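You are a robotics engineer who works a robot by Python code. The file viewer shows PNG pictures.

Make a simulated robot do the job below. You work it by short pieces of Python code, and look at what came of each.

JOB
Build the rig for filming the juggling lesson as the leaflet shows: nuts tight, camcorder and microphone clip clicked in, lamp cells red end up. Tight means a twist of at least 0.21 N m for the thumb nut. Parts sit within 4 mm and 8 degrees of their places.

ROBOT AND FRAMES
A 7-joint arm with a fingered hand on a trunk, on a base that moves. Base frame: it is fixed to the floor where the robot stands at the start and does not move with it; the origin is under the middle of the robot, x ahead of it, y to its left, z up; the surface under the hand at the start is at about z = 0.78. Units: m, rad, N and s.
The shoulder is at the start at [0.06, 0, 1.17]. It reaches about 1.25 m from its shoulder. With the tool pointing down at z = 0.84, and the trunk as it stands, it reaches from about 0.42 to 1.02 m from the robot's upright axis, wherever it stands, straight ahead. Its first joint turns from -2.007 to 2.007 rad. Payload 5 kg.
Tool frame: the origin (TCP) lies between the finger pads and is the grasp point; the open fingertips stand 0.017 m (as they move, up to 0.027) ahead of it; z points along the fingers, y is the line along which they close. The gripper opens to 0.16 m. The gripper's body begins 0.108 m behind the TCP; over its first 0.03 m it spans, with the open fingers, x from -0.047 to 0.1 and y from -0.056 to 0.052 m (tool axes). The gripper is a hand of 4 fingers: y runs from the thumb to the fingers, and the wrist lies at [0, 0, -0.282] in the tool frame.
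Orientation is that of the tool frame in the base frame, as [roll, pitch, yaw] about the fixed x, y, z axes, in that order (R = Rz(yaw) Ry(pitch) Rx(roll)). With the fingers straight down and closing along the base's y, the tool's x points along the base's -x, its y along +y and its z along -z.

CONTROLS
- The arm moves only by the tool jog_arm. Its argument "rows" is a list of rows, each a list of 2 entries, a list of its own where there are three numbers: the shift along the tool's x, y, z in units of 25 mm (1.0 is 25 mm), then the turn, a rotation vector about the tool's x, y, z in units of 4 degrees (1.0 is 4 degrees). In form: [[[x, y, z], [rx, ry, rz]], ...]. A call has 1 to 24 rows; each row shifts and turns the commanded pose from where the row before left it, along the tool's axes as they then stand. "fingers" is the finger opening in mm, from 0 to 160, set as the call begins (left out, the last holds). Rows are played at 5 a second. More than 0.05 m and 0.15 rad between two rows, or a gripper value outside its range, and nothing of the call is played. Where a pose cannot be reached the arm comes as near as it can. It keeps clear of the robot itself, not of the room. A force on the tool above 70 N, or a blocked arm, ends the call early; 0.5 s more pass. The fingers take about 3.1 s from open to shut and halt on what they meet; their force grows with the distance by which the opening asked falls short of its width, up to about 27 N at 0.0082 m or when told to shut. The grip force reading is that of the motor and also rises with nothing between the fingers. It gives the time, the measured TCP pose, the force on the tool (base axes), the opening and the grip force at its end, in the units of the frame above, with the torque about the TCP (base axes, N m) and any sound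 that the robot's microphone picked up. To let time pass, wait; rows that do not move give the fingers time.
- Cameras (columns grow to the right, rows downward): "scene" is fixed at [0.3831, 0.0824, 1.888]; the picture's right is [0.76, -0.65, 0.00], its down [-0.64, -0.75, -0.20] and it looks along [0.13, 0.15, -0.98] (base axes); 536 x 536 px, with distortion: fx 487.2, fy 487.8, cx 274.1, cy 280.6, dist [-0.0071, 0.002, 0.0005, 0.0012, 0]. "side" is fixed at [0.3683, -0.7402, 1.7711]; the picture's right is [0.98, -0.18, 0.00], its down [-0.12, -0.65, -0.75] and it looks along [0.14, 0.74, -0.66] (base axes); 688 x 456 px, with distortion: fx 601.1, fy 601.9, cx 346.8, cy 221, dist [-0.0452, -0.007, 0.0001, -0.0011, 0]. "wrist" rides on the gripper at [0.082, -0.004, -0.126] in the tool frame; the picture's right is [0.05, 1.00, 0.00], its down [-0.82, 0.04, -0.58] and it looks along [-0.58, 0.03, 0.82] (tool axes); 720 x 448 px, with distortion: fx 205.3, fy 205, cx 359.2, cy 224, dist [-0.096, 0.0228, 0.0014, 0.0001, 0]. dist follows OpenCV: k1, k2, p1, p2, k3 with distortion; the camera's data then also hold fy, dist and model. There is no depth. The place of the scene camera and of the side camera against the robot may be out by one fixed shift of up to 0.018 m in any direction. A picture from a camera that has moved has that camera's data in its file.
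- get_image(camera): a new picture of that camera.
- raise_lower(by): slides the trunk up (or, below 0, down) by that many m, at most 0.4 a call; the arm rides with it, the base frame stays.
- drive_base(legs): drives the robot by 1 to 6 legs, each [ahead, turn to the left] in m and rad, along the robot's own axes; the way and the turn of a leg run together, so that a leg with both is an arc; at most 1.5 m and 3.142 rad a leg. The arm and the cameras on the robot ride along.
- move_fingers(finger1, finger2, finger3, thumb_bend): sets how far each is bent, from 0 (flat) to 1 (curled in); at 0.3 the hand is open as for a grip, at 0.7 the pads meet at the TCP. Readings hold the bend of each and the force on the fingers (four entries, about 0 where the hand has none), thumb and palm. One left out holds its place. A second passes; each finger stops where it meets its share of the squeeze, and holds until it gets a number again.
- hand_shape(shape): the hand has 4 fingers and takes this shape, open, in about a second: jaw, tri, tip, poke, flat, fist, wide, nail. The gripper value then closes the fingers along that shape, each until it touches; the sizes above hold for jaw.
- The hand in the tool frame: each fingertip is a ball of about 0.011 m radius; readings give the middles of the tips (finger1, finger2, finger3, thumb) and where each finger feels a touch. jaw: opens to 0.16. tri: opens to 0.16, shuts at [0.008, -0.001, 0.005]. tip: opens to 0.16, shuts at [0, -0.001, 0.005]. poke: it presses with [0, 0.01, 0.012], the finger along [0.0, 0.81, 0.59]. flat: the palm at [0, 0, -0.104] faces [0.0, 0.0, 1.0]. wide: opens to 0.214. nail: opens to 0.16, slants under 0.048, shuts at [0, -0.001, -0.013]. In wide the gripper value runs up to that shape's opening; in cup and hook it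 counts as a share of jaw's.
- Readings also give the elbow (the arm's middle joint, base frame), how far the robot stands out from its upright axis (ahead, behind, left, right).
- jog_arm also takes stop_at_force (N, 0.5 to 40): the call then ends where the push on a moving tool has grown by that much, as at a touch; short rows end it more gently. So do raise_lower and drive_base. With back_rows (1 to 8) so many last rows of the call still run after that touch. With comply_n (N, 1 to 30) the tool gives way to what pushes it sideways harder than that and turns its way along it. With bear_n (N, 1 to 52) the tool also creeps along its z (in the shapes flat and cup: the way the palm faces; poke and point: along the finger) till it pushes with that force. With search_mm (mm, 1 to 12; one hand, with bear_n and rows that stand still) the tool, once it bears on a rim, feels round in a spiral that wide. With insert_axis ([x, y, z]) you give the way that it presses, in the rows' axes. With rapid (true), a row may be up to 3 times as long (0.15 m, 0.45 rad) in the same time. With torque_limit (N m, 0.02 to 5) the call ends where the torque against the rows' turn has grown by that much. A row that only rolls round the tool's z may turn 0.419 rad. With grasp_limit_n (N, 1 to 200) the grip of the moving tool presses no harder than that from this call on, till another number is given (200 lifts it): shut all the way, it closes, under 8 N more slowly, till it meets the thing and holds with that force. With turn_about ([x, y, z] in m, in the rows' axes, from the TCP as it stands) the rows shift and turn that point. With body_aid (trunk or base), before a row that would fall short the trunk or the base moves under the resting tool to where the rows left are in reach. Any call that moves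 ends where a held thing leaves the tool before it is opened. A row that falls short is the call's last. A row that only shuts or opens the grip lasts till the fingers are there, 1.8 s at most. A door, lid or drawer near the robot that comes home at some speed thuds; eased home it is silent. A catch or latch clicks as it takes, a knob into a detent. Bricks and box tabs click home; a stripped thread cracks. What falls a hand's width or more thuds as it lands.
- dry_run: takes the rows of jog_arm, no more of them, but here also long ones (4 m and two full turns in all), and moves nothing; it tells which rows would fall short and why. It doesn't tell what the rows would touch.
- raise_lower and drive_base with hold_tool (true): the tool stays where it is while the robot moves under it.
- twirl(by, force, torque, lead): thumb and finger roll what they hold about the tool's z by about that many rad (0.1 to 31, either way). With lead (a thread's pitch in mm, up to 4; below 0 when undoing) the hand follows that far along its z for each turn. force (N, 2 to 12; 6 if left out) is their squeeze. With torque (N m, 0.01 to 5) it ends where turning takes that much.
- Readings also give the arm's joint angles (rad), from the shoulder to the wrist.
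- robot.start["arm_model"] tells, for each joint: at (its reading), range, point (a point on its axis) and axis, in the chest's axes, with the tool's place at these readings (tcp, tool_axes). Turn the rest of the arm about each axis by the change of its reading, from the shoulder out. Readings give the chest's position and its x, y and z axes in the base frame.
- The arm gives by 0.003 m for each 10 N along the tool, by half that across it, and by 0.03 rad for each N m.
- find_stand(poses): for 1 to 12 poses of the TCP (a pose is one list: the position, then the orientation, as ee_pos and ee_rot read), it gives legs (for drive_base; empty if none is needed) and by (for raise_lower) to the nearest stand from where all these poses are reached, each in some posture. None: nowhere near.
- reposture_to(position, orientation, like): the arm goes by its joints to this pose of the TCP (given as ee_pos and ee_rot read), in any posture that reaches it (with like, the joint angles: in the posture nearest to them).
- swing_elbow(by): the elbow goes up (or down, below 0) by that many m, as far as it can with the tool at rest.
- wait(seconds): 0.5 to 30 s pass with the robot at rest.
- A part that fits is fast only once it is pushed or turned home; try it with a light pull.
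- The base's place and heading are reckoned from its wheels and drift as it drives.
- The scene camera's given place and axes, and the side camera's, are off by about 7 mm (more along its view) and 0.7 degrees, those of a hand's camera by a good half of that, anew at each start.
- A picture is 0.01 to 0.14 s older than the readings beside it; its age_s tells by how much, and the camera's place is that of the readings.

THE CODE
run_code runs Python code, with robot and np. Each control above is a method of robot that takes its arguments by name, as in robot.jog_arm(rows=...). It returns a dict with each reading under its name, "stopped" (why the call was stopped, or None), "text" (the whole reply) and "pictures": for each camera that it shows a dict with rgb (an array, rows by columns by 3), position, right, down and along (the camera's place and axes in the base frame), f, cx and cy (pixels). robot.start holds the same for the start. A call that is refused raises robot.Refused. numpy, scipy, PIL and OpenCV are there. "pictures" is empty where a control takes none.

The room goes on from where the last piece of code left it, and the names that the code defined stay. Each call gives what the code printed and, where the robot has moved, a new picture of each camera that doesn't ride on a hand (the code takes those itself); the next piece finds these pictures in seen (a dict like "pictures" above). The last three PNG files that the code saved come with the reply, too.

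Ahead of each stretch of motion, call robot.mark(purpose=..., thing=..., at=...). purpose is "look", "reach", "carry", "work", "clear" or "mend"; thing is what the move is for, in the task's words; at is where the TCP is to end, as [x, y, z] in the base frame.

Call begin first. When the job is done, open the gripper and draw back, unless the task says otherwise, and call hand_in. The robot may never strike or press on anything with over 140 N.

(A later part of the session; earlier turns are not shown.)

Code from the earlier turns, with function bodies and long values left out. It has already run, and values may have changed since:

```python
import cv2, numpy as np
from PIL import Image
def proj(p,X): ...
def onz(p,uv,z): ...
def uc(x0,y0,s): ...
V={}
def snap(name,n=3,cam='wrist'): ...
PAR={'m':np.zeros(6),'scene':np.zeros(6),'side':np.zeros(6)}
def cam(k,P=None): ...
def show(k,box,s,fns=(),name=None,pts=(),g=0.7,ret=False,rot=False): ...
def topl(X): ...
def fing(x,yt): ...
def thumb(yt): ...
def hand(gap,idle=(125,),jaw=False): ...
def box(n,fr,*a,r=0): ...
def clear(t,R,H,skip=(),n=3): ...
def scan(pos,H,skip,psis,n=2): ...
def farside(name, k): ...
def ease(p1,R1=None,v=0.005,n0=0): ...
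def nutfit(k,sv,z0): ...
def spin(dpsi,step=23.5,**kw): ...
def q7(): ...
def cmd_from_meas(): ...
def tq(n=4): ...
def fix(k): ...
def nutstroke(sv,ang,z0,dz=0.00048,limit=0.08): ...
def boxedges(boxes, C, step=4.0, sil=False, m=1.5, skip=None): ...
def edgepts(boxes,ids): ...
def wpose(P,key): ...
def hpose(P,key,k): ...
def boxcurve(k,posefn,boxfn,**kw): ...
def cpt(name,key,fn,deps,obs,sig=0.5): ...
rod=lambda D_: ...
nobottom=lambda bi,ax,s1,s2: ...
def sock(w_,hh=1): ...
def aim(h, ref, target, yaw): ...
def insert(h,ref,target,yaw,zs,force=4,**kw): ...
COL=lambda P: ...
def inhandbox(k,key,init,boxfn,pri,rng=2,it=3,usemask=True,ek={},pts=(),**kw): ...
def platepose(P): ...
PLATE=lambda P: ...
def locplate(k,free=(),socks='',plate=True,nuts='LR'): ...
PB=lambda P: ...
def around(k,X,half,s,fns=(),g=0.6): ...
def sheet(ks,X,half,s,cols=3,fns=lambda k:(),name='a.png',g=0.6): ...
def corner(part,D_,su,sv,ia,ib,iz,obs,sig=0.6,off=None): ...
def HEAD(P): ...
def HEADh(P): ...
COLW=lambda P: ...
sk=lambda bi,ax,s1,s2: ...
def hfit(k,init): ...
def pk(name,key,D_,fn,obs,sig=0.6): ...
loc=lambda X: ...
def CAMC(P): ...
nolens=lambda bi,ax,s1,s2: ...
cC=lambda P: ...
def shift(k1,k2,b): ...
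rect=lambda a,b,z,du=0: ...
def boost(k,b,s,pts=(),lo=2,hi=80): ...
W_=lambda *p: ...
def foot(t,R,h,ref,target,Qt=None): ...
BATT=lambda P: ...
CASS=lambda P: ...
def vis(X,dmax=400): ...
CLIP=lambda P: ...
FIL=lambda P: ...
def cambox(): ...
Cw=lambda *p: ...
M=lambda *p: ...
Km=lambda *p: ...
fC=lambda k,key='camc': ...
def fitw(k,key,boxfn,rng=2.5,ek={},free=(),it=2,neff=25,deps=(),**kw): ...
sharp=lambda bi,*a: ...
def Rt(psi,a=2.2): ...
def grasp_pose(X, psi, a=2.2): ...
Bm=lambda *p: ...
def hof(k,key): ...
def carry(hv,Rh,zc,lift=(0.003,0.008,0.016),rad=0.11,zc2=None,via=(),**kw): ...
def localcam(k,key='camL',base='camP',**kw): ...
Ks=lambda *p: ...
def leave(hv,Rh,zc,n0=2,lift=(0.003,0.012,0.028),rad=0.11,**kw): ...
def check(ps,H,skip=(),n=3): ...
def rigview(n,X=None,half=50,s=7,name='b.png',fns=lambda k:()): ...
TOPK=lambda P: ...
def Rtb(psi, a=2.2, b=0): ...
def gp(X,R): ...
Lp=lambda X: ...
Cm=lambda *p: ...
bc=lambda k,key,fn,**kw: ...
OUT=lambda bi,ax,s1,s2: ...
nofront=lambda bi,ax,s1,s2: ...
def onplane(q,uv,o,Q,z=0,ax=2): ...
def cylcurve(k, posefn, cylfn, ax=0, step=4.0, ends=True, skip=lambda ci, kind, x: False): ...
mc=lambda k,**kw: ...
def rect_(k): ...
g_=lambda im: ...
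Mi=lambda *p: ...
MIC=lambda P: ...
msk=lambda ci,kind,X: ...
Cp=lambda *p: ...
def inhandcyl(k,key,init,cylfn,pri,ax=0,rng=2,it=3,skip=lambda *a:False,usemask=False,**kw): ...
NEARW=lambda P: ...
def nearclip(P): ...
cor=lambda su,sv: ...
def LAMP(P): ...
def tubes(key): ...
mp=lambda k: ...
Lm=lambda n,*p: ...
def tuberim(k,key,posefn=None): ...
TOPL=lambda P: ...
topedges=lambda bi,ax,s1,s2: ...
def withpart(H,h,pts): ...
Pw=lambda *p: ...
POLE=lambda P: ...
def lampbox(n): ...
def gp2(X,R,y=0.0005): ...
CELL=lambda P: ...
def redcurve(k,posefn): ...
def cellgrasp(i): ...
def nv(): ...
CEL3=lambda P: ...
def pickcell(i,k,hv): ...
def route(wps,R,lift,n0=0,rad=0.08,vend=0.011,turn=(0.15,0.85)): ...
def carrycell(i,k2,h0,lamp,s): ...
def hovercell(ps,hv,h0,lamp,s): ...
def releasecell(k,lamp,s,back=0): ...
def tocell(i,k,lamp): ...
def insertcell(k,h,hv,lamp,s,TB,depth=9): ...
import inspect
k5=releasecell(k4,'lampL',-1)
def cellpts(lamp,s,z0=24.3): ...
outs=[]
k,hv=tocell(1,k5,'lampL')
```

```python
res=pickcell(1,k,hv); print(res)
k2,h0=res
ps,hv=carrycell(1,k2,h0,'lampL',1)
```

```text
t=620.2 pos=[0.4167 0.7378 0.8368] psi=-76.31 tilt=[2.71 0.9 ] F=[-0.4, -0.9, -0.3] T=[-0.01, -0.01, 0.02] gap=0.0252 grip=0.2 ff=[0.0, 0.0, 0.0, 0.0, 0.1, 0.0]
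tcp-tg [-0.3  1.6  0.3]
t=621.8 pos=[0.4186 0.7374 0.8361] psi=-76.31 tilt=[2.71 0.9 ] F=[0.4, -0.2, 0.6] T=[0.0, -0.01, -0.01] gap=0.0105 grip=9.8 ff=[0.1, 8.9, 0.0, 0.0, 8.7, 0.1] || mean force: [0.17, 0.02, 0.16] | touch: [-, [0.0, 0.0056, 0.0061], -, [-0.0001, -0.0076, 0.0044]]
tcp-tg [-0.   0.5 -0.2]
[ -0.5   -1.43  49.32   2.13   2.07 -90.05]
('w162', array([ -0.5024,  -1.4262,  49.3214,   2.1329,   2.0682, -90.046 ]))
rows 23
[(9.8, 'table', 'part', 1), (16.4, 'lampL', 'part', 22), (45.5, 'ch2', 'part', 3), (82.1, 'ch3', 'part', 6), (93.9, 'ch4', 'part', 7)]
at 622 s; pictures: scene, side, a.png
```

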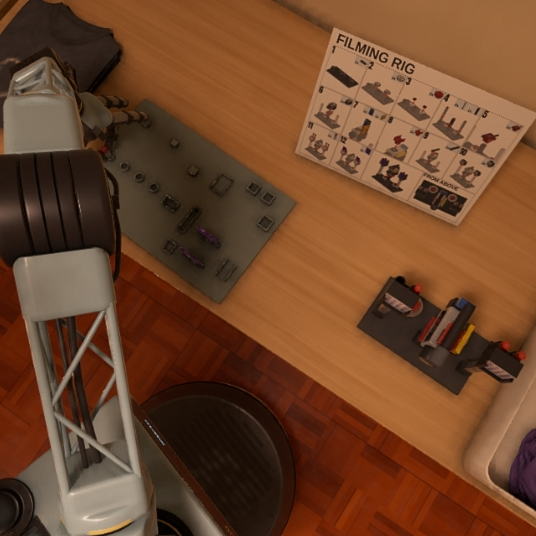

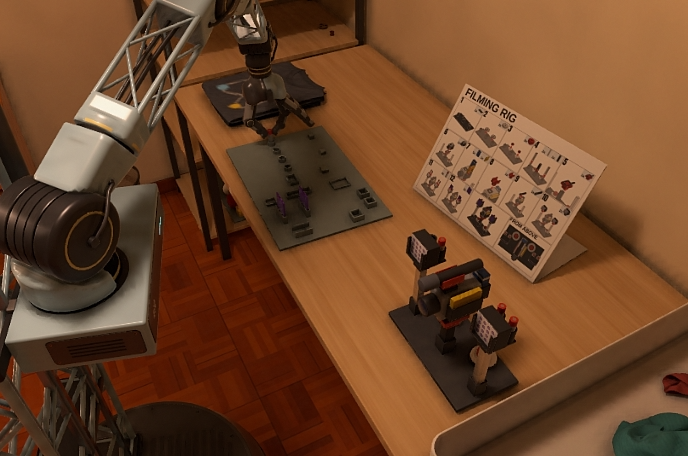

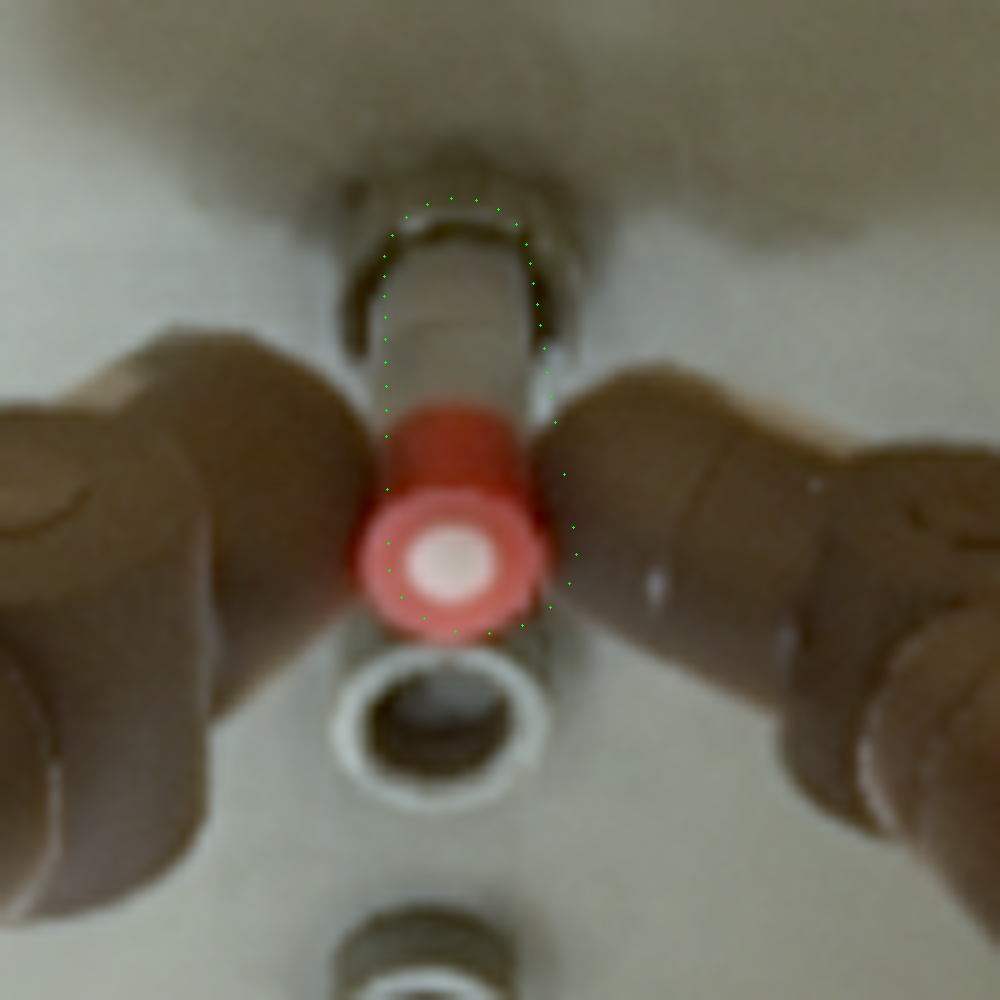

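```python
print([(kk,PAR[kk].round(1)) for kk in PAR if kk.startswith('hw14') or kk.startswith('hw15')])
k3,h=hovercell(ps,hv,h0,'lampL',1)
```

```text
[('hw142', array([ -0.1,  -1.2,  50.4,   2.1,   1.9, -89.5])), ('hw143', array([ -0. ,  -1.7,  50.4,   2.7,   1.3, -89.5])), ('hw144', array([  0.4,  -1.3,  50.4,   2.1,   1.6, -89.5])), ('hw148', array([  0.1,  -0.7,  50.9,   1.9,   1.8, -89.9])), ('hw149', array([ -0.1,  -0.9,  50.2,  -0. ,   0.6, -89.9])), ('hw150', array([ -0.6,  -1.8,  50.2,   2.6,   0.8, -89.9])), ('hw151', array([ -0.5,  -2.4,  50.2,   3. ,   2.1, -89.9])), ('hw155', array([  0. ,  -1.4,  48.5,   2. ,   2.2, -89.9])), ('hw156', array([ -0.5,  -2.2,  48.5,   3.2,   1.6, -89.9])), ('hw157', array([ -0. ,  -2.2,  48.5,   2.6,   1.9, -89.9]))]
t=626.9 pos=[0.687  0.0755 1.0474] psi=-75.19 tilt=[2.57 0.26] F=[0.8, -0.9, -0.6] T=[0.03, -0.03, 0.04] gap=0.0105 grip=10.1 ff=[0.0, 8.5, 0.1, 0.1, 8.5, 0.1] || touch: [-, [0.0, 0.0068, 0.0061], -, [0.0005, -0.0087, 0.0048]]
hw163 [ -1.18  -2.48  49.28   1.91   1.4  -90.05] [0.16 0.1  0.2  0.29 0.34 0.1 ] n 29 med 0.73
lampL [660.59  51.54 919.5   15.82   0.87   3.44] [0.44 0.3  0.3  0.52 0.26 0.36] n 38 med 0.58
[-12.6343 108.8323 129.4329]
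ref-target (u,v,w) mm [ 4.  -0.3 28.9] tilt [-0.7  0.5] yaw 14.8 tcp-cmd [2.4 2.  3.1]
at 627 s; pictures: scene, side, a.png
```

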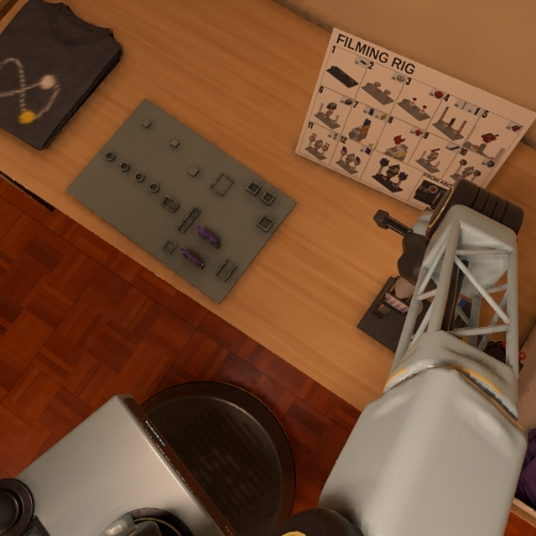

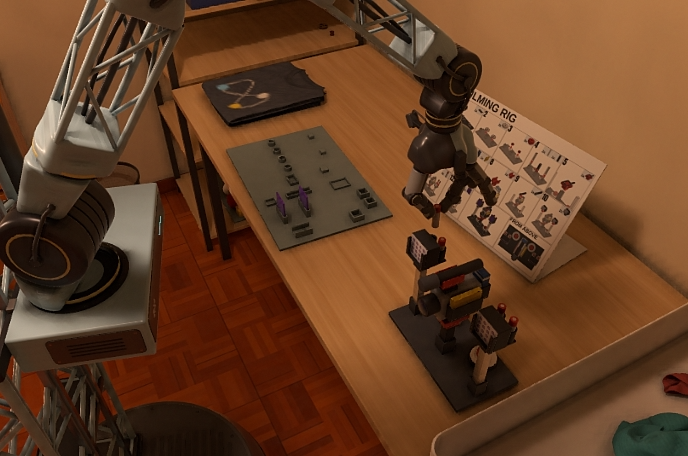

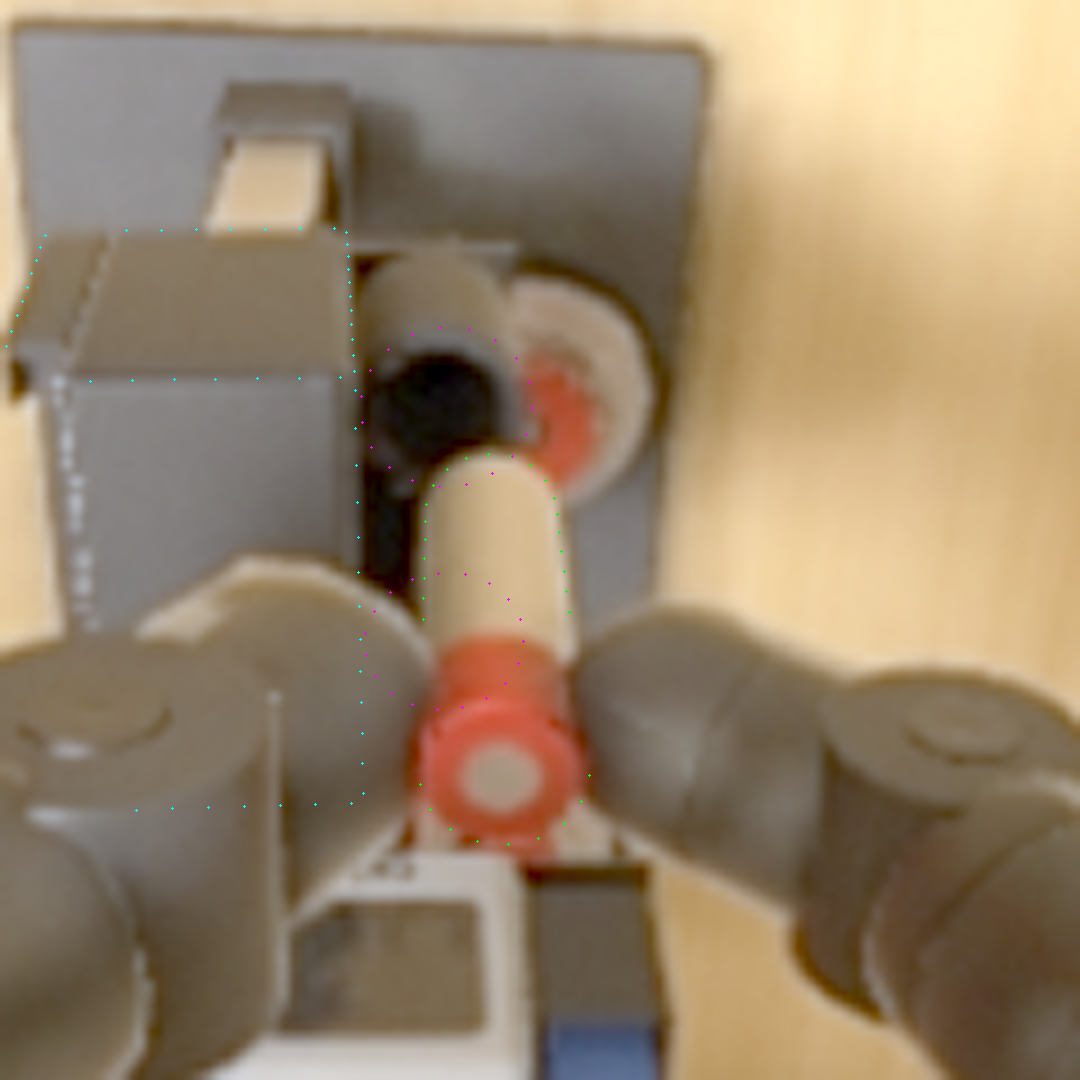

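```python
zt=Lm('lampL',25.5,16,51.5)[2]
TB=onz(cam(k3),uc(300,130,9)(442,405),zt); print(zt,topl(TB),topl(Lm('lampL',25.5,16,51.5)))
print('from w159', topl(onz(cam('w159'),uc(300,120,9)(512,238),zt)))
```

```text
0.9700333849984241 [ 14.8141 124.1347 179.9624] [ 15.3644 123.7098 179.9624]
from w159 [ 14.9248 123.8513 179.9624]
at 627 s; pictures: none, as the robot has not moved
```

```python
TB=Pw(15.1,124.0,180)
k4,r=insertcell(k3,h,hv,'lampL',1,TB,depth=h[2]-41)
```

```text
t=629.2 pos=[0.6863 0.0747 1.0119] psi=-74.93 tilt=[2.15 0.76] F=[-0.2, 0.8, 0.0] T=[-0.01, 0.01, 0.0] gap=0.0105 grip=9.7 ff=[0.0, 8.4, 0.0, 0.0, 8.5, 0.0] || touch: [-, [-0.0002, 0.0062, 0.0061], -, [0.0003, -0.0087, 0.004]]
depth mm 8.3
hw164 [ -0.8   -2.5   49.28   1.48   1.38 -90.05] [0.77 0.22 0.2  0.74 0.84 0.1 ] n 15 med 0.41
ref-target (u,v,w) mm [ 2.   0.  -7.5] tilt [-0.1  0.1] yaw 15.1 tcp-cmd [ 1.1 -0.   0.7]
at 629 s; pictures: scene, side, a.png
```

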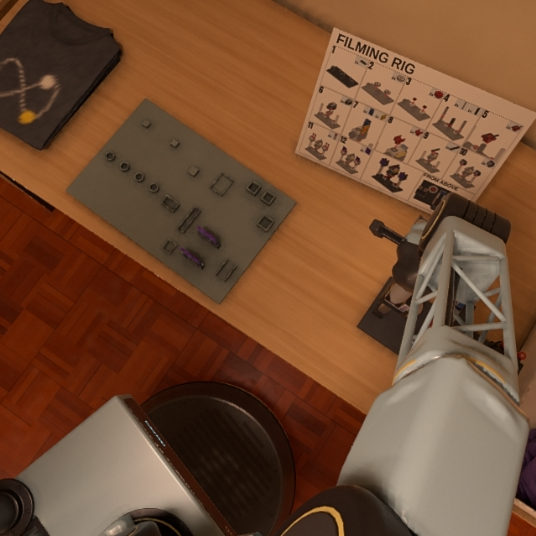

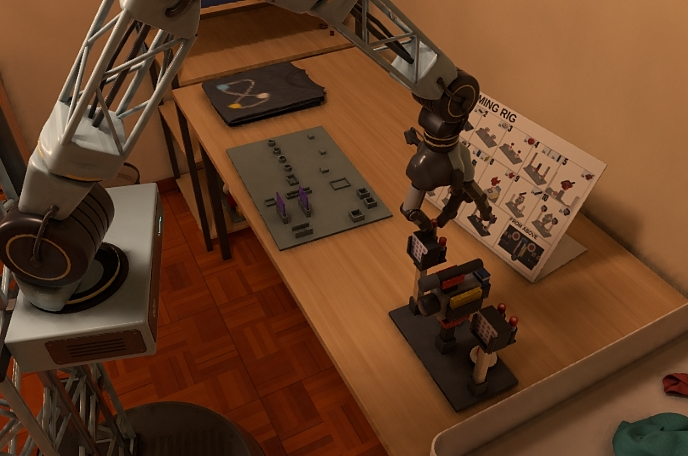

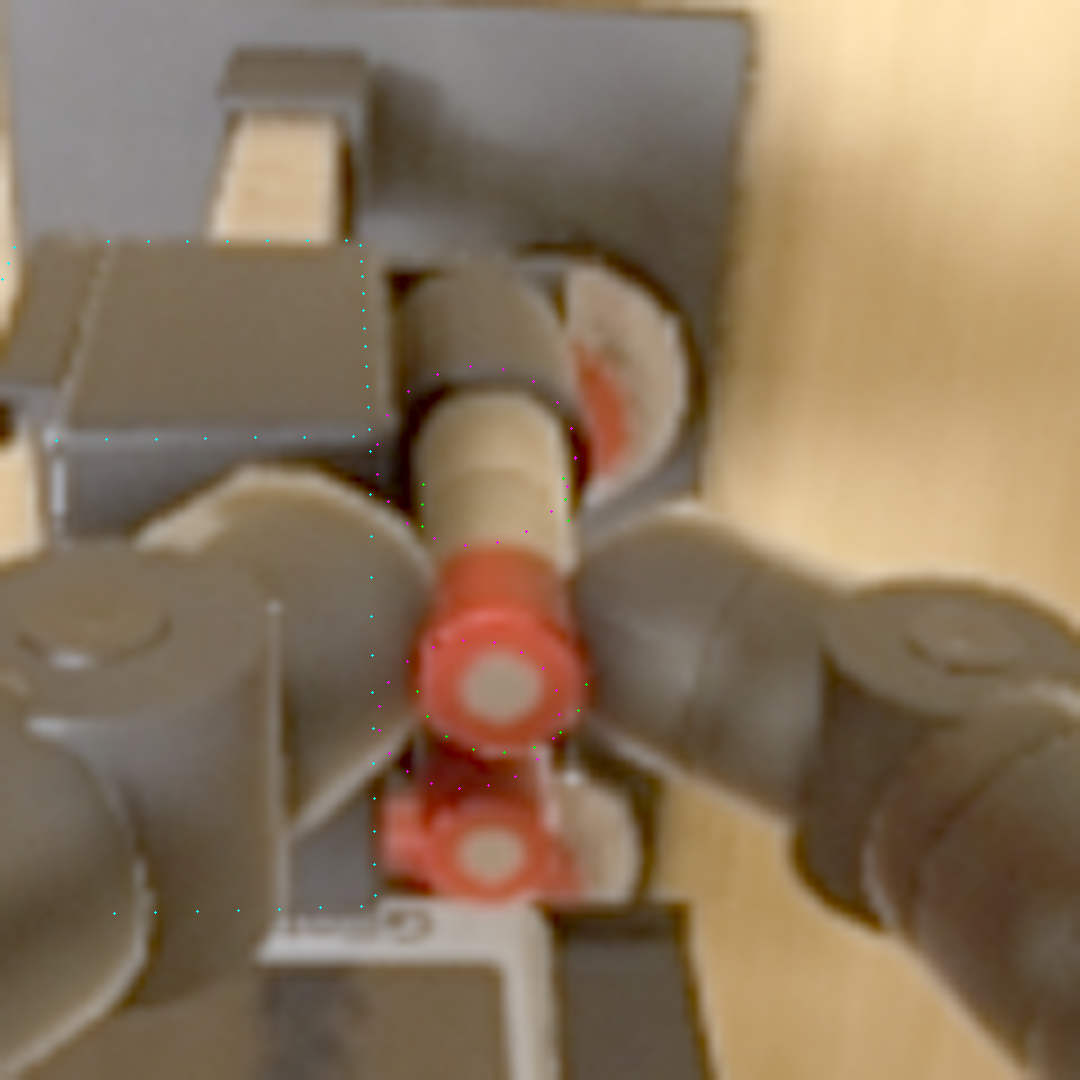

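```python
k5=releasecell(k4,'lampL',1)
snap('sd71',5,'side')
outs=[]
for lamp in ('lampL','lampR'):
    q=cam('sd71'); c=proj(q,Lm(lamp,10,0,55)[None])[0]
    outs.append(show('sd71',(c[0]-30,c[1]-35,c[0]+30,c[1]+35),12,fns=[bc('sd71',lamp,LAMP)],pts=cellpts(lamp,1)+cellpts(lamp,-1),g=0.6))
Image.fromarray(np.hstack(outs)).save('b.png')
```

```text
t=631.9 pos=[0.6853 0.0761 1.0424] psi=-74.93 tilt=[2.15 0.76] F=[-0.3, -1.1, 0.2] T=[-0.02, -0.05, 0.01] gap=0.0285 grip=0.0 ff=[0.1, 0.1, 0.0, 0.1, 0.1, 0.1]
lampL [661.93  52.24 919.55  14.7    0.51   3.29] [0.35 0.3  0.29 0.33 0.27 0.32] n 45 med 0.75
[-11.1666 109.1645 129.4796]
cell bottom in lamp frame [25.9 16.1 24.8] [0.3 0.3 1.2 0.  0.6 0.4]
at 632 s; pictures: scene, side, a.png, b.png
```

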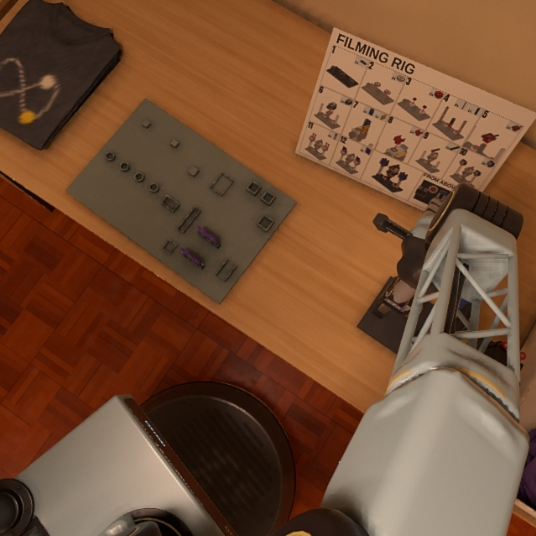

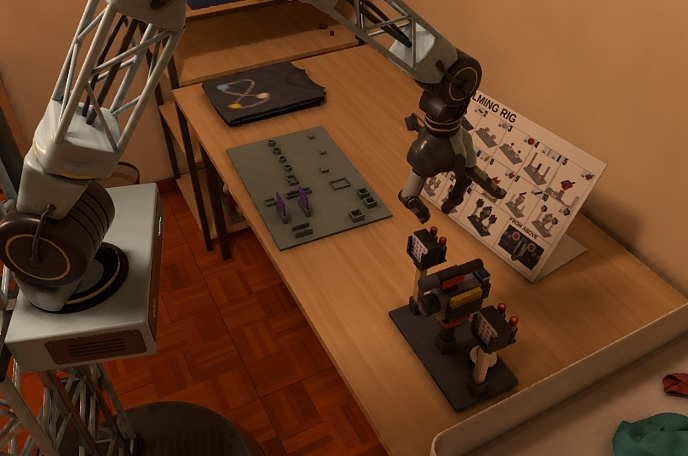

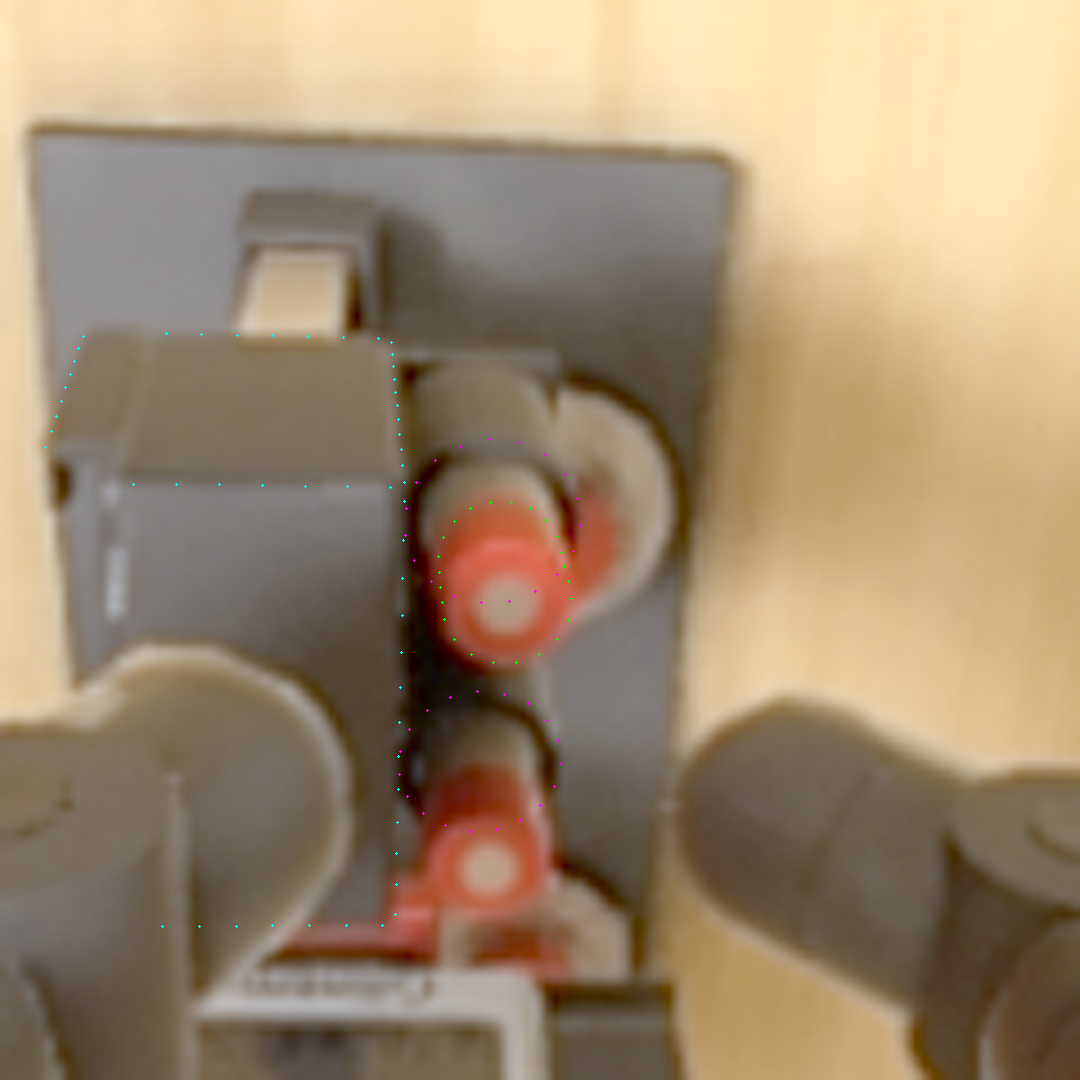

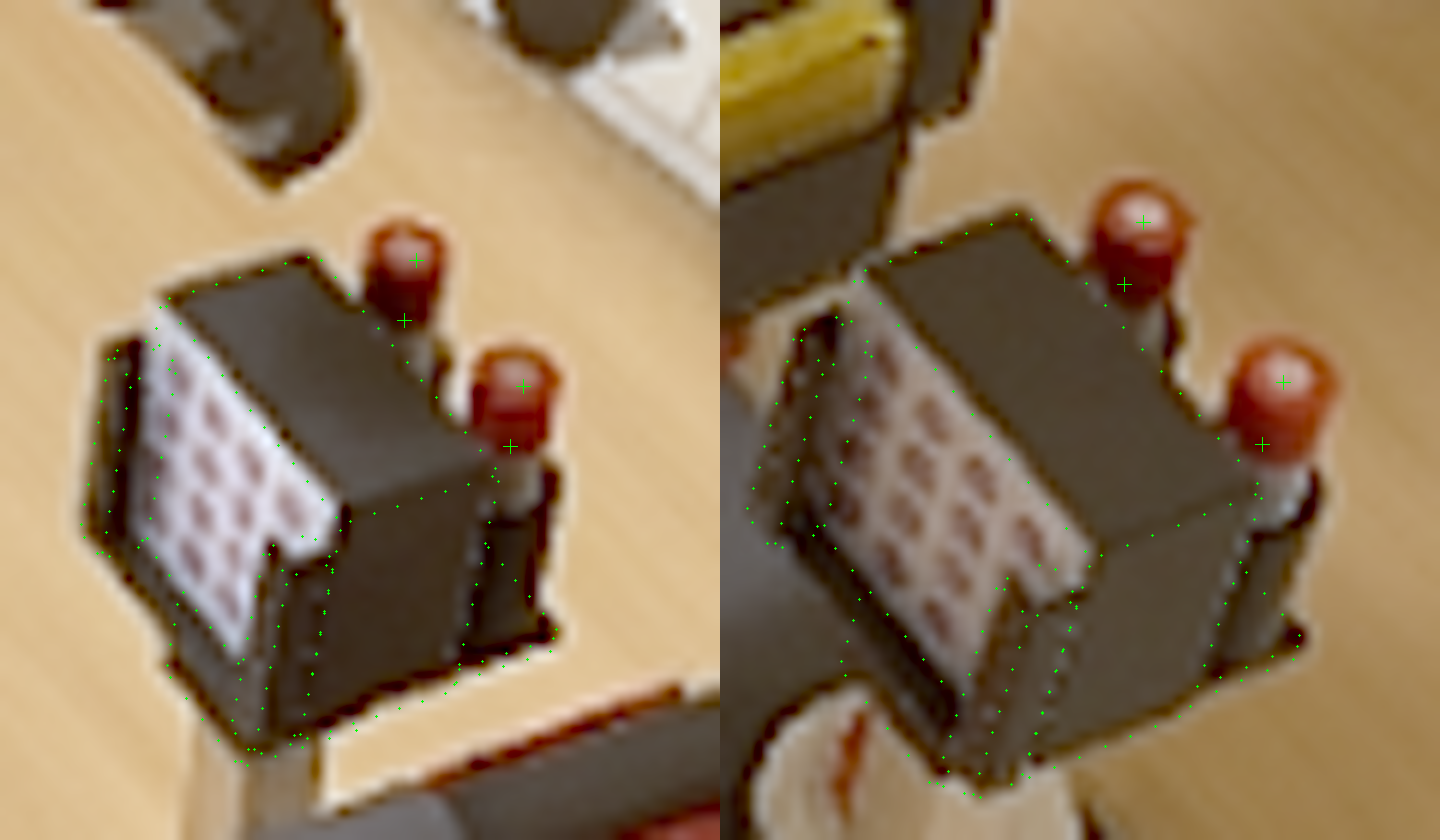

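```python
print(k5, list(V.keys())[:400])
print(PAR['filA'],PAR['filB'],PAR['filD'],FIL(PAR),LAMP(PAR))
show(k5,(280,140,350,230),12,name='a.png',g=0.55)
show('w159',(280,110,350,200),12,name='b.png',g=0.55)
```

```text
w165 ['sc0', 'sd0', 'w0', 'w1', 'w1b', 'w2', 'sd2', 'sc2', 'w3', 'sd3', 'w3b', 'w4', 'w5', 'w6', 'sd6', 'w7', 'w8', 'w9', 'w10', 'sd10', 'w11', 'w12', 'w13', 'sd13', 'w14', 'w15', 'w16', 'w17', 'w18', 'w19', 'w20', 'w21', 'w22', 'w23', 'w24', 'w25', 'w26', 'w27', 'w28', 'sc28', 'w29', 'w30', 'w31', 'w32', 'w33', 'w34', 'sd34', 'w35', 'w36', 'w40', 'w41', 'w42', 'w43', 'w44', 'w45', 'w46', 'w47', 'w48', 'w50', 'w51', 'w52', 'w53', 'w54', 'w55', 'w60', 'w61', 'w62', 'w63', 'w64', 'w65', 'w66', 'w67', 'w68', 'w69', 'w70', 'w72', 'w73', 'w74', 'w75', 'w76', 'w77', 'w78', 'w79', 'w80', 'w81', 'w82', 'w83', 'w84', 'w85', 'w86', 'w87', 'w88', 'w89', 'w90', 'sc90', 'sd90', 'w91', 'w92', 'w93', 'sc93', 'sd93', 'w94', 'sd94', 'sd95', 'w95', 'w96', 'sd96', 'sc96', 'w97', 'w98', 'w99', 'w100', 'w101', 'w102', 'sd102', 'sc102', 'w103', 'w104', 'w105', 'w106', 'sd106', 'sc106', 'w107', 'sd107', 'sc107', 'w108', 'w109', 'w110', 'w111', 'w112', 'sd112', 'sc112', 'w113', 'w114', 'w115', 'sd115', 'sc115', 'w116', 'w117', 'w118', 'w119', 'sd119', 'sc119', 'w120', 'w121', 'w122', 'w123', 'w124', 'w125', 'w126', 'w127', 'w128', 'sd128', 'sc128', 'w129', 'w130', 'w131', 'w132', 'w133', 'w134', 'w135', 'w136', 'w137', 'w138', 'w139', 'w140', 'sd140', 'sc140', 'w141', 'w142', 'w143', 'w144', 'w145', 'sd145', 'sc145', 'w146', 'w147', 'w148', 'w149', 'w150', 'w151', 'w152', 'sd152', 'sc152', 'w153', 'w154', 'w155', 'w156', 'w157', 'w158', 'w159', 'sd70', 'w160', 'w161', 'w162', 'w163', 'w164', 'w165', 'sd71']
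[472.8636 422.0028 786.8622  13.364   -0.3316  -0.2853] [414.2326 407.8811 786.8619  12.6545  -0.0639  -0.0379] [ 1.776  24.7861 61.2689] [(np.float64(-1.7760250616535378), np.float64(1.7760250616535378), np.float64(-24.786139629425012), np.float64(24.786139629425012), 0, np.float64(61.26893921428337))] [(np.float64(-14.512046781440004), np.float64(14.512046781440004), np.float64(-27.6639715566564), np.float64(27.6639715566564), np.float64(21.70886579490893), np.float64(69.6021682265951)), (np.float64(-12.729097390945622), np.float64(11.119621350590023), np.float64(-11.924359370767823), np.float64(11.924359370767823), 0, np.float64(21.70886579490893)), (np.float64(-22.94086549862227), np.float64(-14.512046781440004), np.float64(-27.6639715566564), np.float64(-20.6639715566564), np.float64(21.70886579490893), np.float64(61.22068521798781)), (np.float64(-22.94086549862227), np.float64(-14.512046781440004), np.float64(20.6639715566564), np.float64(27.6639715566564), np.float64(21.70886579490893), np.float64(61.22068521798781)), (np.float64(14.512046781440004), np.float64(35.6), np.float64(-26.1), np.float64(26.1), np.float64(21.70886579490893), np.float64(24.70886579490893))]
at 632 s; pictures: a.png, b.png
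```

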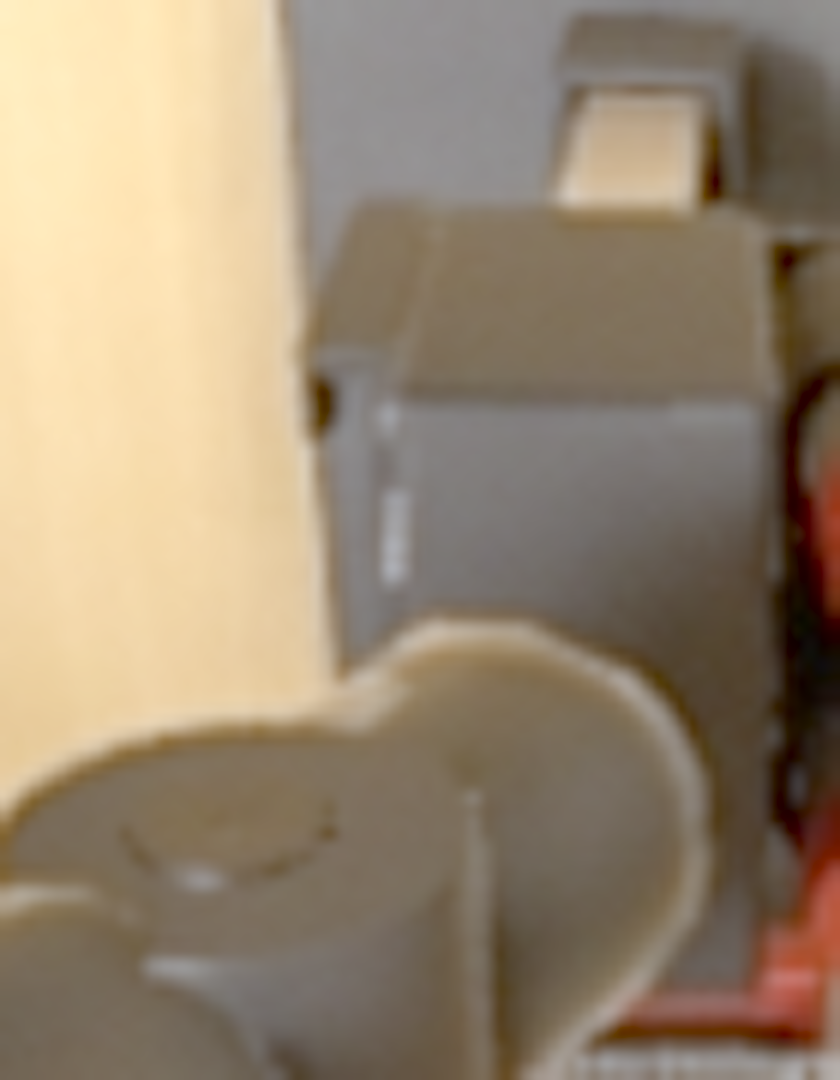

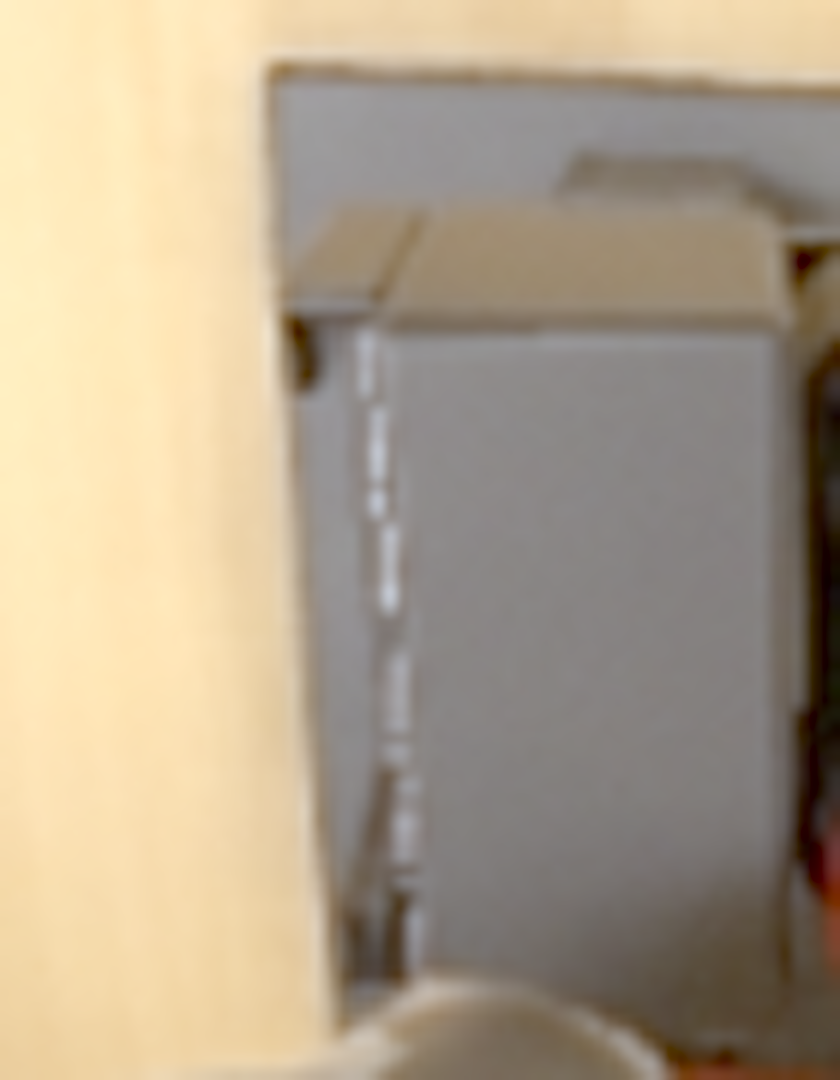

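```python
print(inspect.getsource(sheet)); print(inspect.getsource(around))
def rank(X,ks=None,n=12):
    out=[]
    for kk in V:
        if not kk.startswith('w'): continue
        try: q=cam(kk)
        except Exception as e: continue
        u=proj(q,X[None])[0]; 
        pos=q['position'] if isinstance(q,dict) else q[0]
        d=np.linalg.norm(X-pos)
        if 20<u[0]<700 and 20<u[1]<430: out.append((round(d,3),kk,u.round(0).tolist()))
    return sorted(out)[:n]
print(type(cam('w165')))
XF=(Lm('filA',0,0,40)+Lm('filB',0,0,40))/2
for x in rank(XF,n=25): print(x)
```

```text
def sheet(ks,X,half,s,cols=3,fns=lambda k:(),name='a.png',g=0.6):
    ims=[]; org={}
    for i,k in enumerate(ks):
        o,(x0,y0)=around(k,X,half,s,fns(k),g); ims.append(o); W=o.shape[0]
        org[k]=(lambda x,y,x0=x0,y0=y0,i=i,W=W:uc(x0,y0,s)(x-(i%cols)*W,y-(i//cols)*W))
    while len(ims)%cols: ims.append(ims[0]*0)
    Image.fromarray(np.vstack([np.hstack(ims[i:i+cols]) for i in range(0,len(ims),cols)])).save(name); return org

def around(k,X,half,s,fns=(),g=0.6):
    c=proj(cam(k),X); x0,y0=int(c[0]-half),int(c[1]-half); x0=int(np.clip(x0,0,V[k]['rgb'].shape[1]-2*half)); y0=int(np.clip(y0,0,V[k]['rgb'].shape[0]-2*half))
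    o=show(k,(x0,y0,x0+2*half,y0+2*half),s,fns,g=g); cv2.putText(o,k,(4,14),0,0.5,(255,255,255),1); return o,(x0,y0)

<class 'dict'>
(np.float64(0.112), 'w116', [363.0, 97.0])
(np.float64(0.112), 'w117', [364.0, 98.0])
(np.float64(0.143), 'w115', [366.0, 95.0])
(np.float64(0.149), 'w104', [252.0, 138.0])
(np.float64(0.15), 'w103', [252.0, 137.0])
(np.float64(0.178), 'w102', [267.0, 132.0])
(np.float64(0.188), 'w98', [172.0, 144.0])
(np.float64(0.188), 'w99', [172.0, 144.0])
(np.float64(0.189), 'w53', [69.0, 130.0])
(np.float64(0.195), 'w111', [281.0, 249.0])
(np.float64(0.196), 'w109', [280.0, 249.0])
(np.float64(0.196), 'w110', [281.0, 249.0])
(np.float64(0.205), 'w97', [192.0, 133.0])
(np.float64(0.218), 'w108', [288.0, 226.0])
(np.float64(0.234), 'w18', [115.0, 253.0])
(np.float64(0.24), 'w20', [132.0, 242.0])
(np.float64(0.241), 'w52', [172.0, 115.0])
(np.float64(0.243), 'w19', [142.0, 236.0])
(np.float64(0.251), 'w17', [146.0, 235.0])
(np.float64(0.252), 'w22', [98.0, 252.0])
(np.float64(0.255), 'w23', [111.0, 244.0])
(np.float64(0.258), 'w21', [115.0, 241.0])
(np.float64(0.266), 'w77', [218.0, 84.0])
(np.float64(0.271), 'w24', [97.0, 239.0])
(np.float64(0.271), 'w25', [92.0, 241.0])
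at 632 s; pictures: none, as the robot has not moved
```

```python
sheet(['w116','w115','w104','w102','w111','w53'],XF,80,3,cols=3,fns=lambda k:[bc(k,'filA',FIL),bc(k,'filB',FIL)],name='a.png',g=0.6)
ims=[show(kk,(270,60,450,280),3,g=0.55) for kk in ['w129','w130','w131','w132','w135','w136','w137','w138']]
Image.fromarray(np.vstack([np.hstack(ims[:4]),np.hstack(ims[4:])])).save('b.png')
```

```text
at 632 s; pictures: a.png
```

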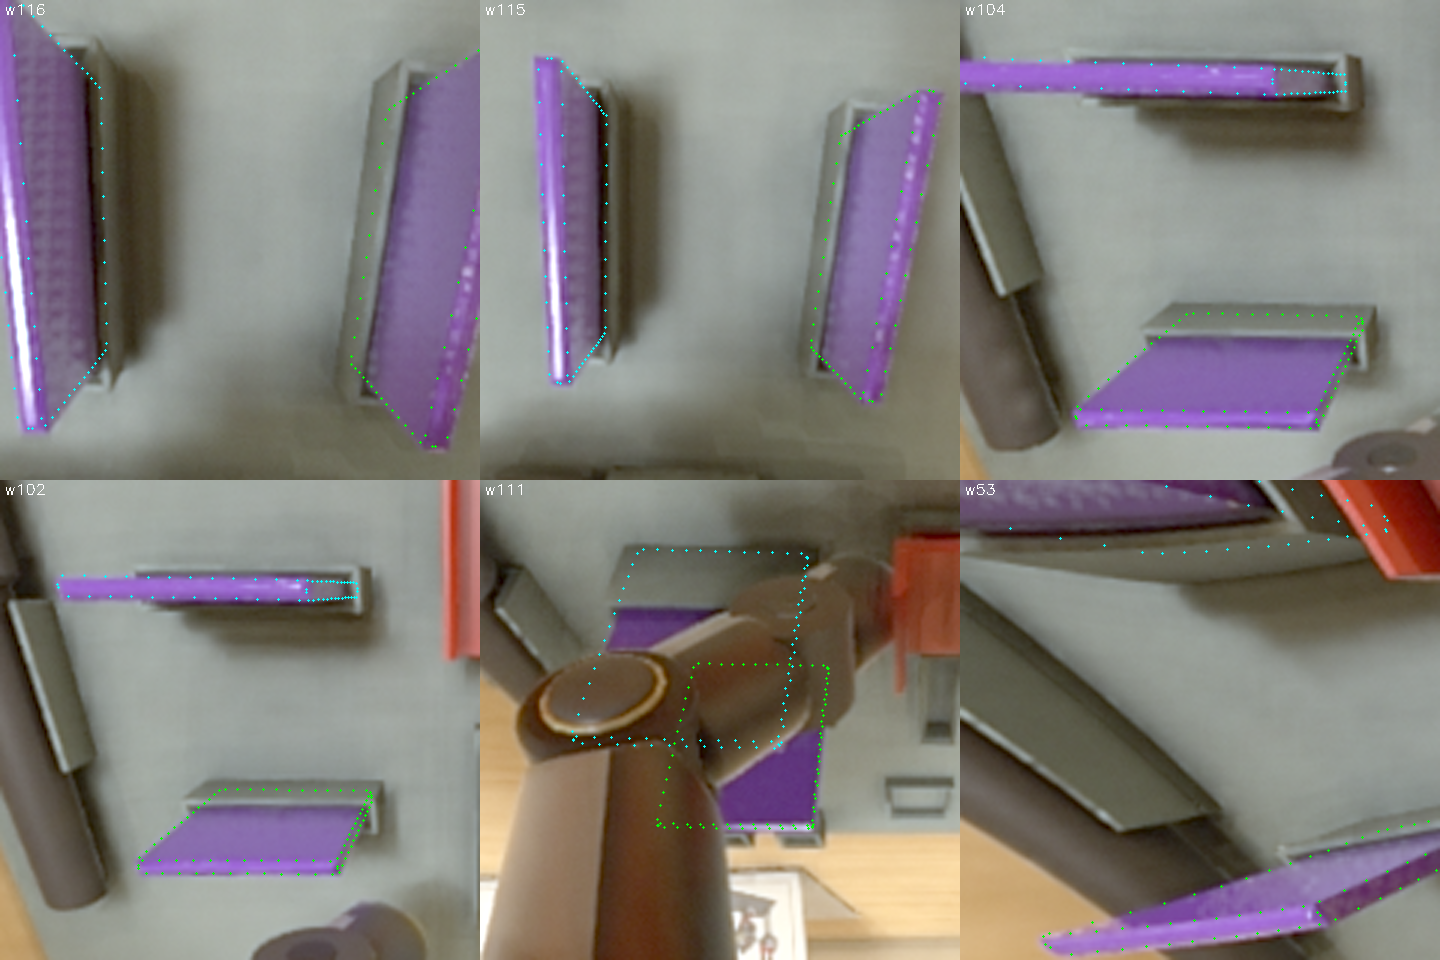

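```python
ims=[show(kk,(270,60,450,280),2,g=0.55) for kk in ['w129','w130','w131','w132','w135','w136','w137','w138']]
Image.fromarray(np.vstack([np.hstack(ims[:4]),np.hstack(ims[4:])])).save('b.png')
for x in rank(Lm('lampR',-18,0,60),n=8)+rank(Lm('lampL',-18,0,60),n=8): print(x)
print([kk for kk in PAR if 'amp' in kk or kk.startswith('L')])
```

```text
(np.float64(0.1), 'w76', [328.0, 297.0])
(np.float64(0.131), 'w75', [336.0, 234.0])
(np.float64(0.151), 'w94', [184.0, 204.0])
(np.float64(0.152), 'w95', [186.0, 209.0])
(np.float64(0.159), 'w101', [168.0, 104.0])
(np.float64(0.159), 'w129', [339.0, 207.0])
(np.float64(0.16), 'w106', [244.0, 170.0])
(np.float64(0.166), 'w93', [210.0, 196.0])
(np.float64(0.036), 'w51', [205.0, 64.0])
(np.float64(0.041), 'w50', [105.0, 32.0])
(np.float64(0.081), 'w87', [330.0, 48.0])
(np.float64(0.099), 'w83', [332.0, 300.0])
(np.float64(0.12), 'w72', [61.0, 347.0])
(np.float64(0.122), 'w82', [341.0, 252.0])
(np.float64(0.131), 'w81', [341.0, 235.0])
(np.float64(0.16), 'w139', [341.0, 207.0])
['lamp2', 'lamp1', 'lampD', 'lampR', 'lampL', 'lampRc-1', 'lampRc1', 'lampLc-1', 'lampLc1']
at 632 s; pictures: b.png
```

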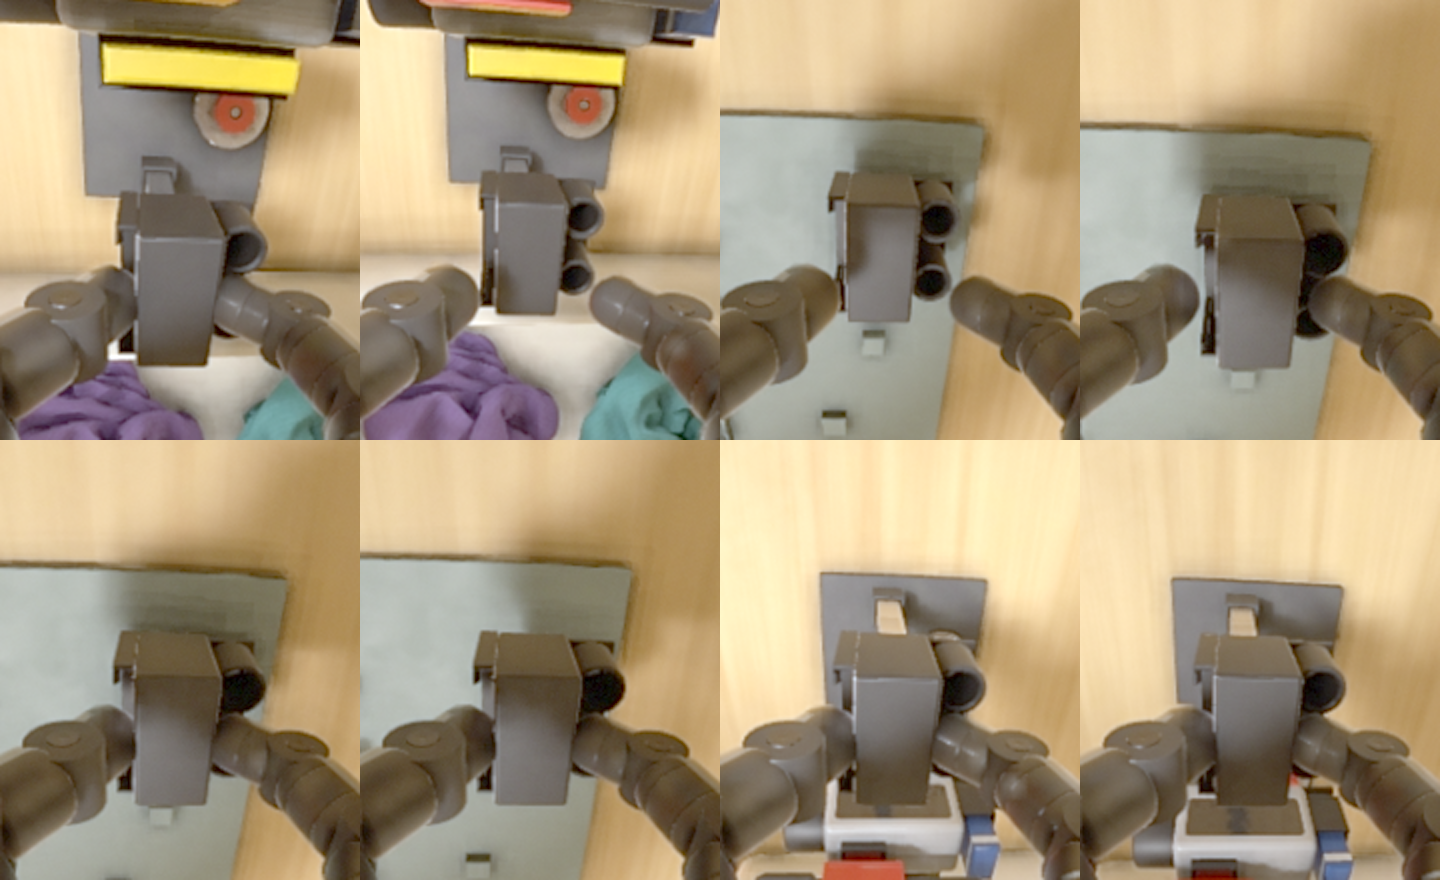

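```python
def marks(key,z=61.2):
    return lambda P:(np.array([wpose(P,key)[0]+wpose(P,key)[1]@np.array([u,v,z])*1e-3 for u in np.arange(-23,-12.9,2) for v in (-27.7,-25,-20,20,25,27.7)]),)
print(PAR['lamp1'],PAR['lamp2'])
for kk in ['w131','w132']:
    print(kk,[ (key,proj(cam(kk),Lm(key,0,0,69)[None]).round(0)) for key in ('lamp1','lamp2')])
o1=show('w132',(315,150,360,245),11,g=0.4); o2=show('w135',(315,145,360,240),11,g=0.4); o3=show('w131',(315,135,360,230),11,g=0.4)
Image.fromarray(np.hstack([o1,o2,o3])).save('a.png')
for x in rank(Lm('lamp1',-18,0,60),n=14)+rank(Lm('lamp2',-18,0,60),n=14): print(x)
```

```text
[538.7136 749.7412 786.8573  14.0904  -0.3168  -0.1883] [558.8906 664.207  786.8781  13.537   -0.0108   0.3255]
w131 [('lamp1', array([[350., 193.]])), ('lamp2', array([[347., 265.]]))]
w132 [('lamp1', array([[359., 214.]])), ('lamp2', array([[353., 289.]]))]
(np.float64(0.137), 'w124', [327.0, 70.0])
(np.float64(0.14), 'w122', [329.0, 72.0])
(np.float64(0.14), 'w123', [329.0, 72.0])
(np.float64(0.14), 'w125', [332.0, 71.0])
(np.float64(0.14), 'w126', [328.0, 70.0])
(np.float64(0.16), 'w132', [335.0, 207.0])
(np.float64(0.16), 'w133', [332.0, 207.0])
(np.float64(0.161), 'w135', [334.0, 206.0])
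(np.float64(0.162), 'w134', [334.0, 206.0])
(np.float64(0.163), 'w147', [542.0, 114.0])
(np.float64(0.163), 'w148', [540.0, 116.0])
(np.float64(0.163), 'w149', [541.0, 117.0])
(np.float64(0.165), 'w127', [333.0, 72.0])
(np.float64(0.166), 'w121', [340.0, 73.0])
(np.float64(0.103), 'w85', [383.0, 132.0])
(np.float64(0.131), 'w86', [380.0, 121.0])
(np.float64(0.154), 'w31', [337.0, 296.0])
(np.float64(0.155), 'w30', [337.0, 297.0])
(np.float64(0.158), 'w124', [331.0, 208.0])
(np.float64(0.161), 'w125', [334.0, 206.0])
(np.float64(0.161), 'w126', [332.0, 206.0])
(np.float64(0.162), 'w122', [332.0, 207.0])
(np.float64(0.162), 'w123', [332.0, 207.0])
(np.float64(0.166), 'w84', [376.0, 110.0])
(np.float64(0.17), 'w141', [508.0, 186.0])
(np.float64(0.17), 'w142', [508.0, 186.0])
(np.float64(0.183), 'w127', [334.0, 191.0])
(np.float64(0.184), 'w121', [338.0, 191.0])
at 632 s; pictures: a.png
```

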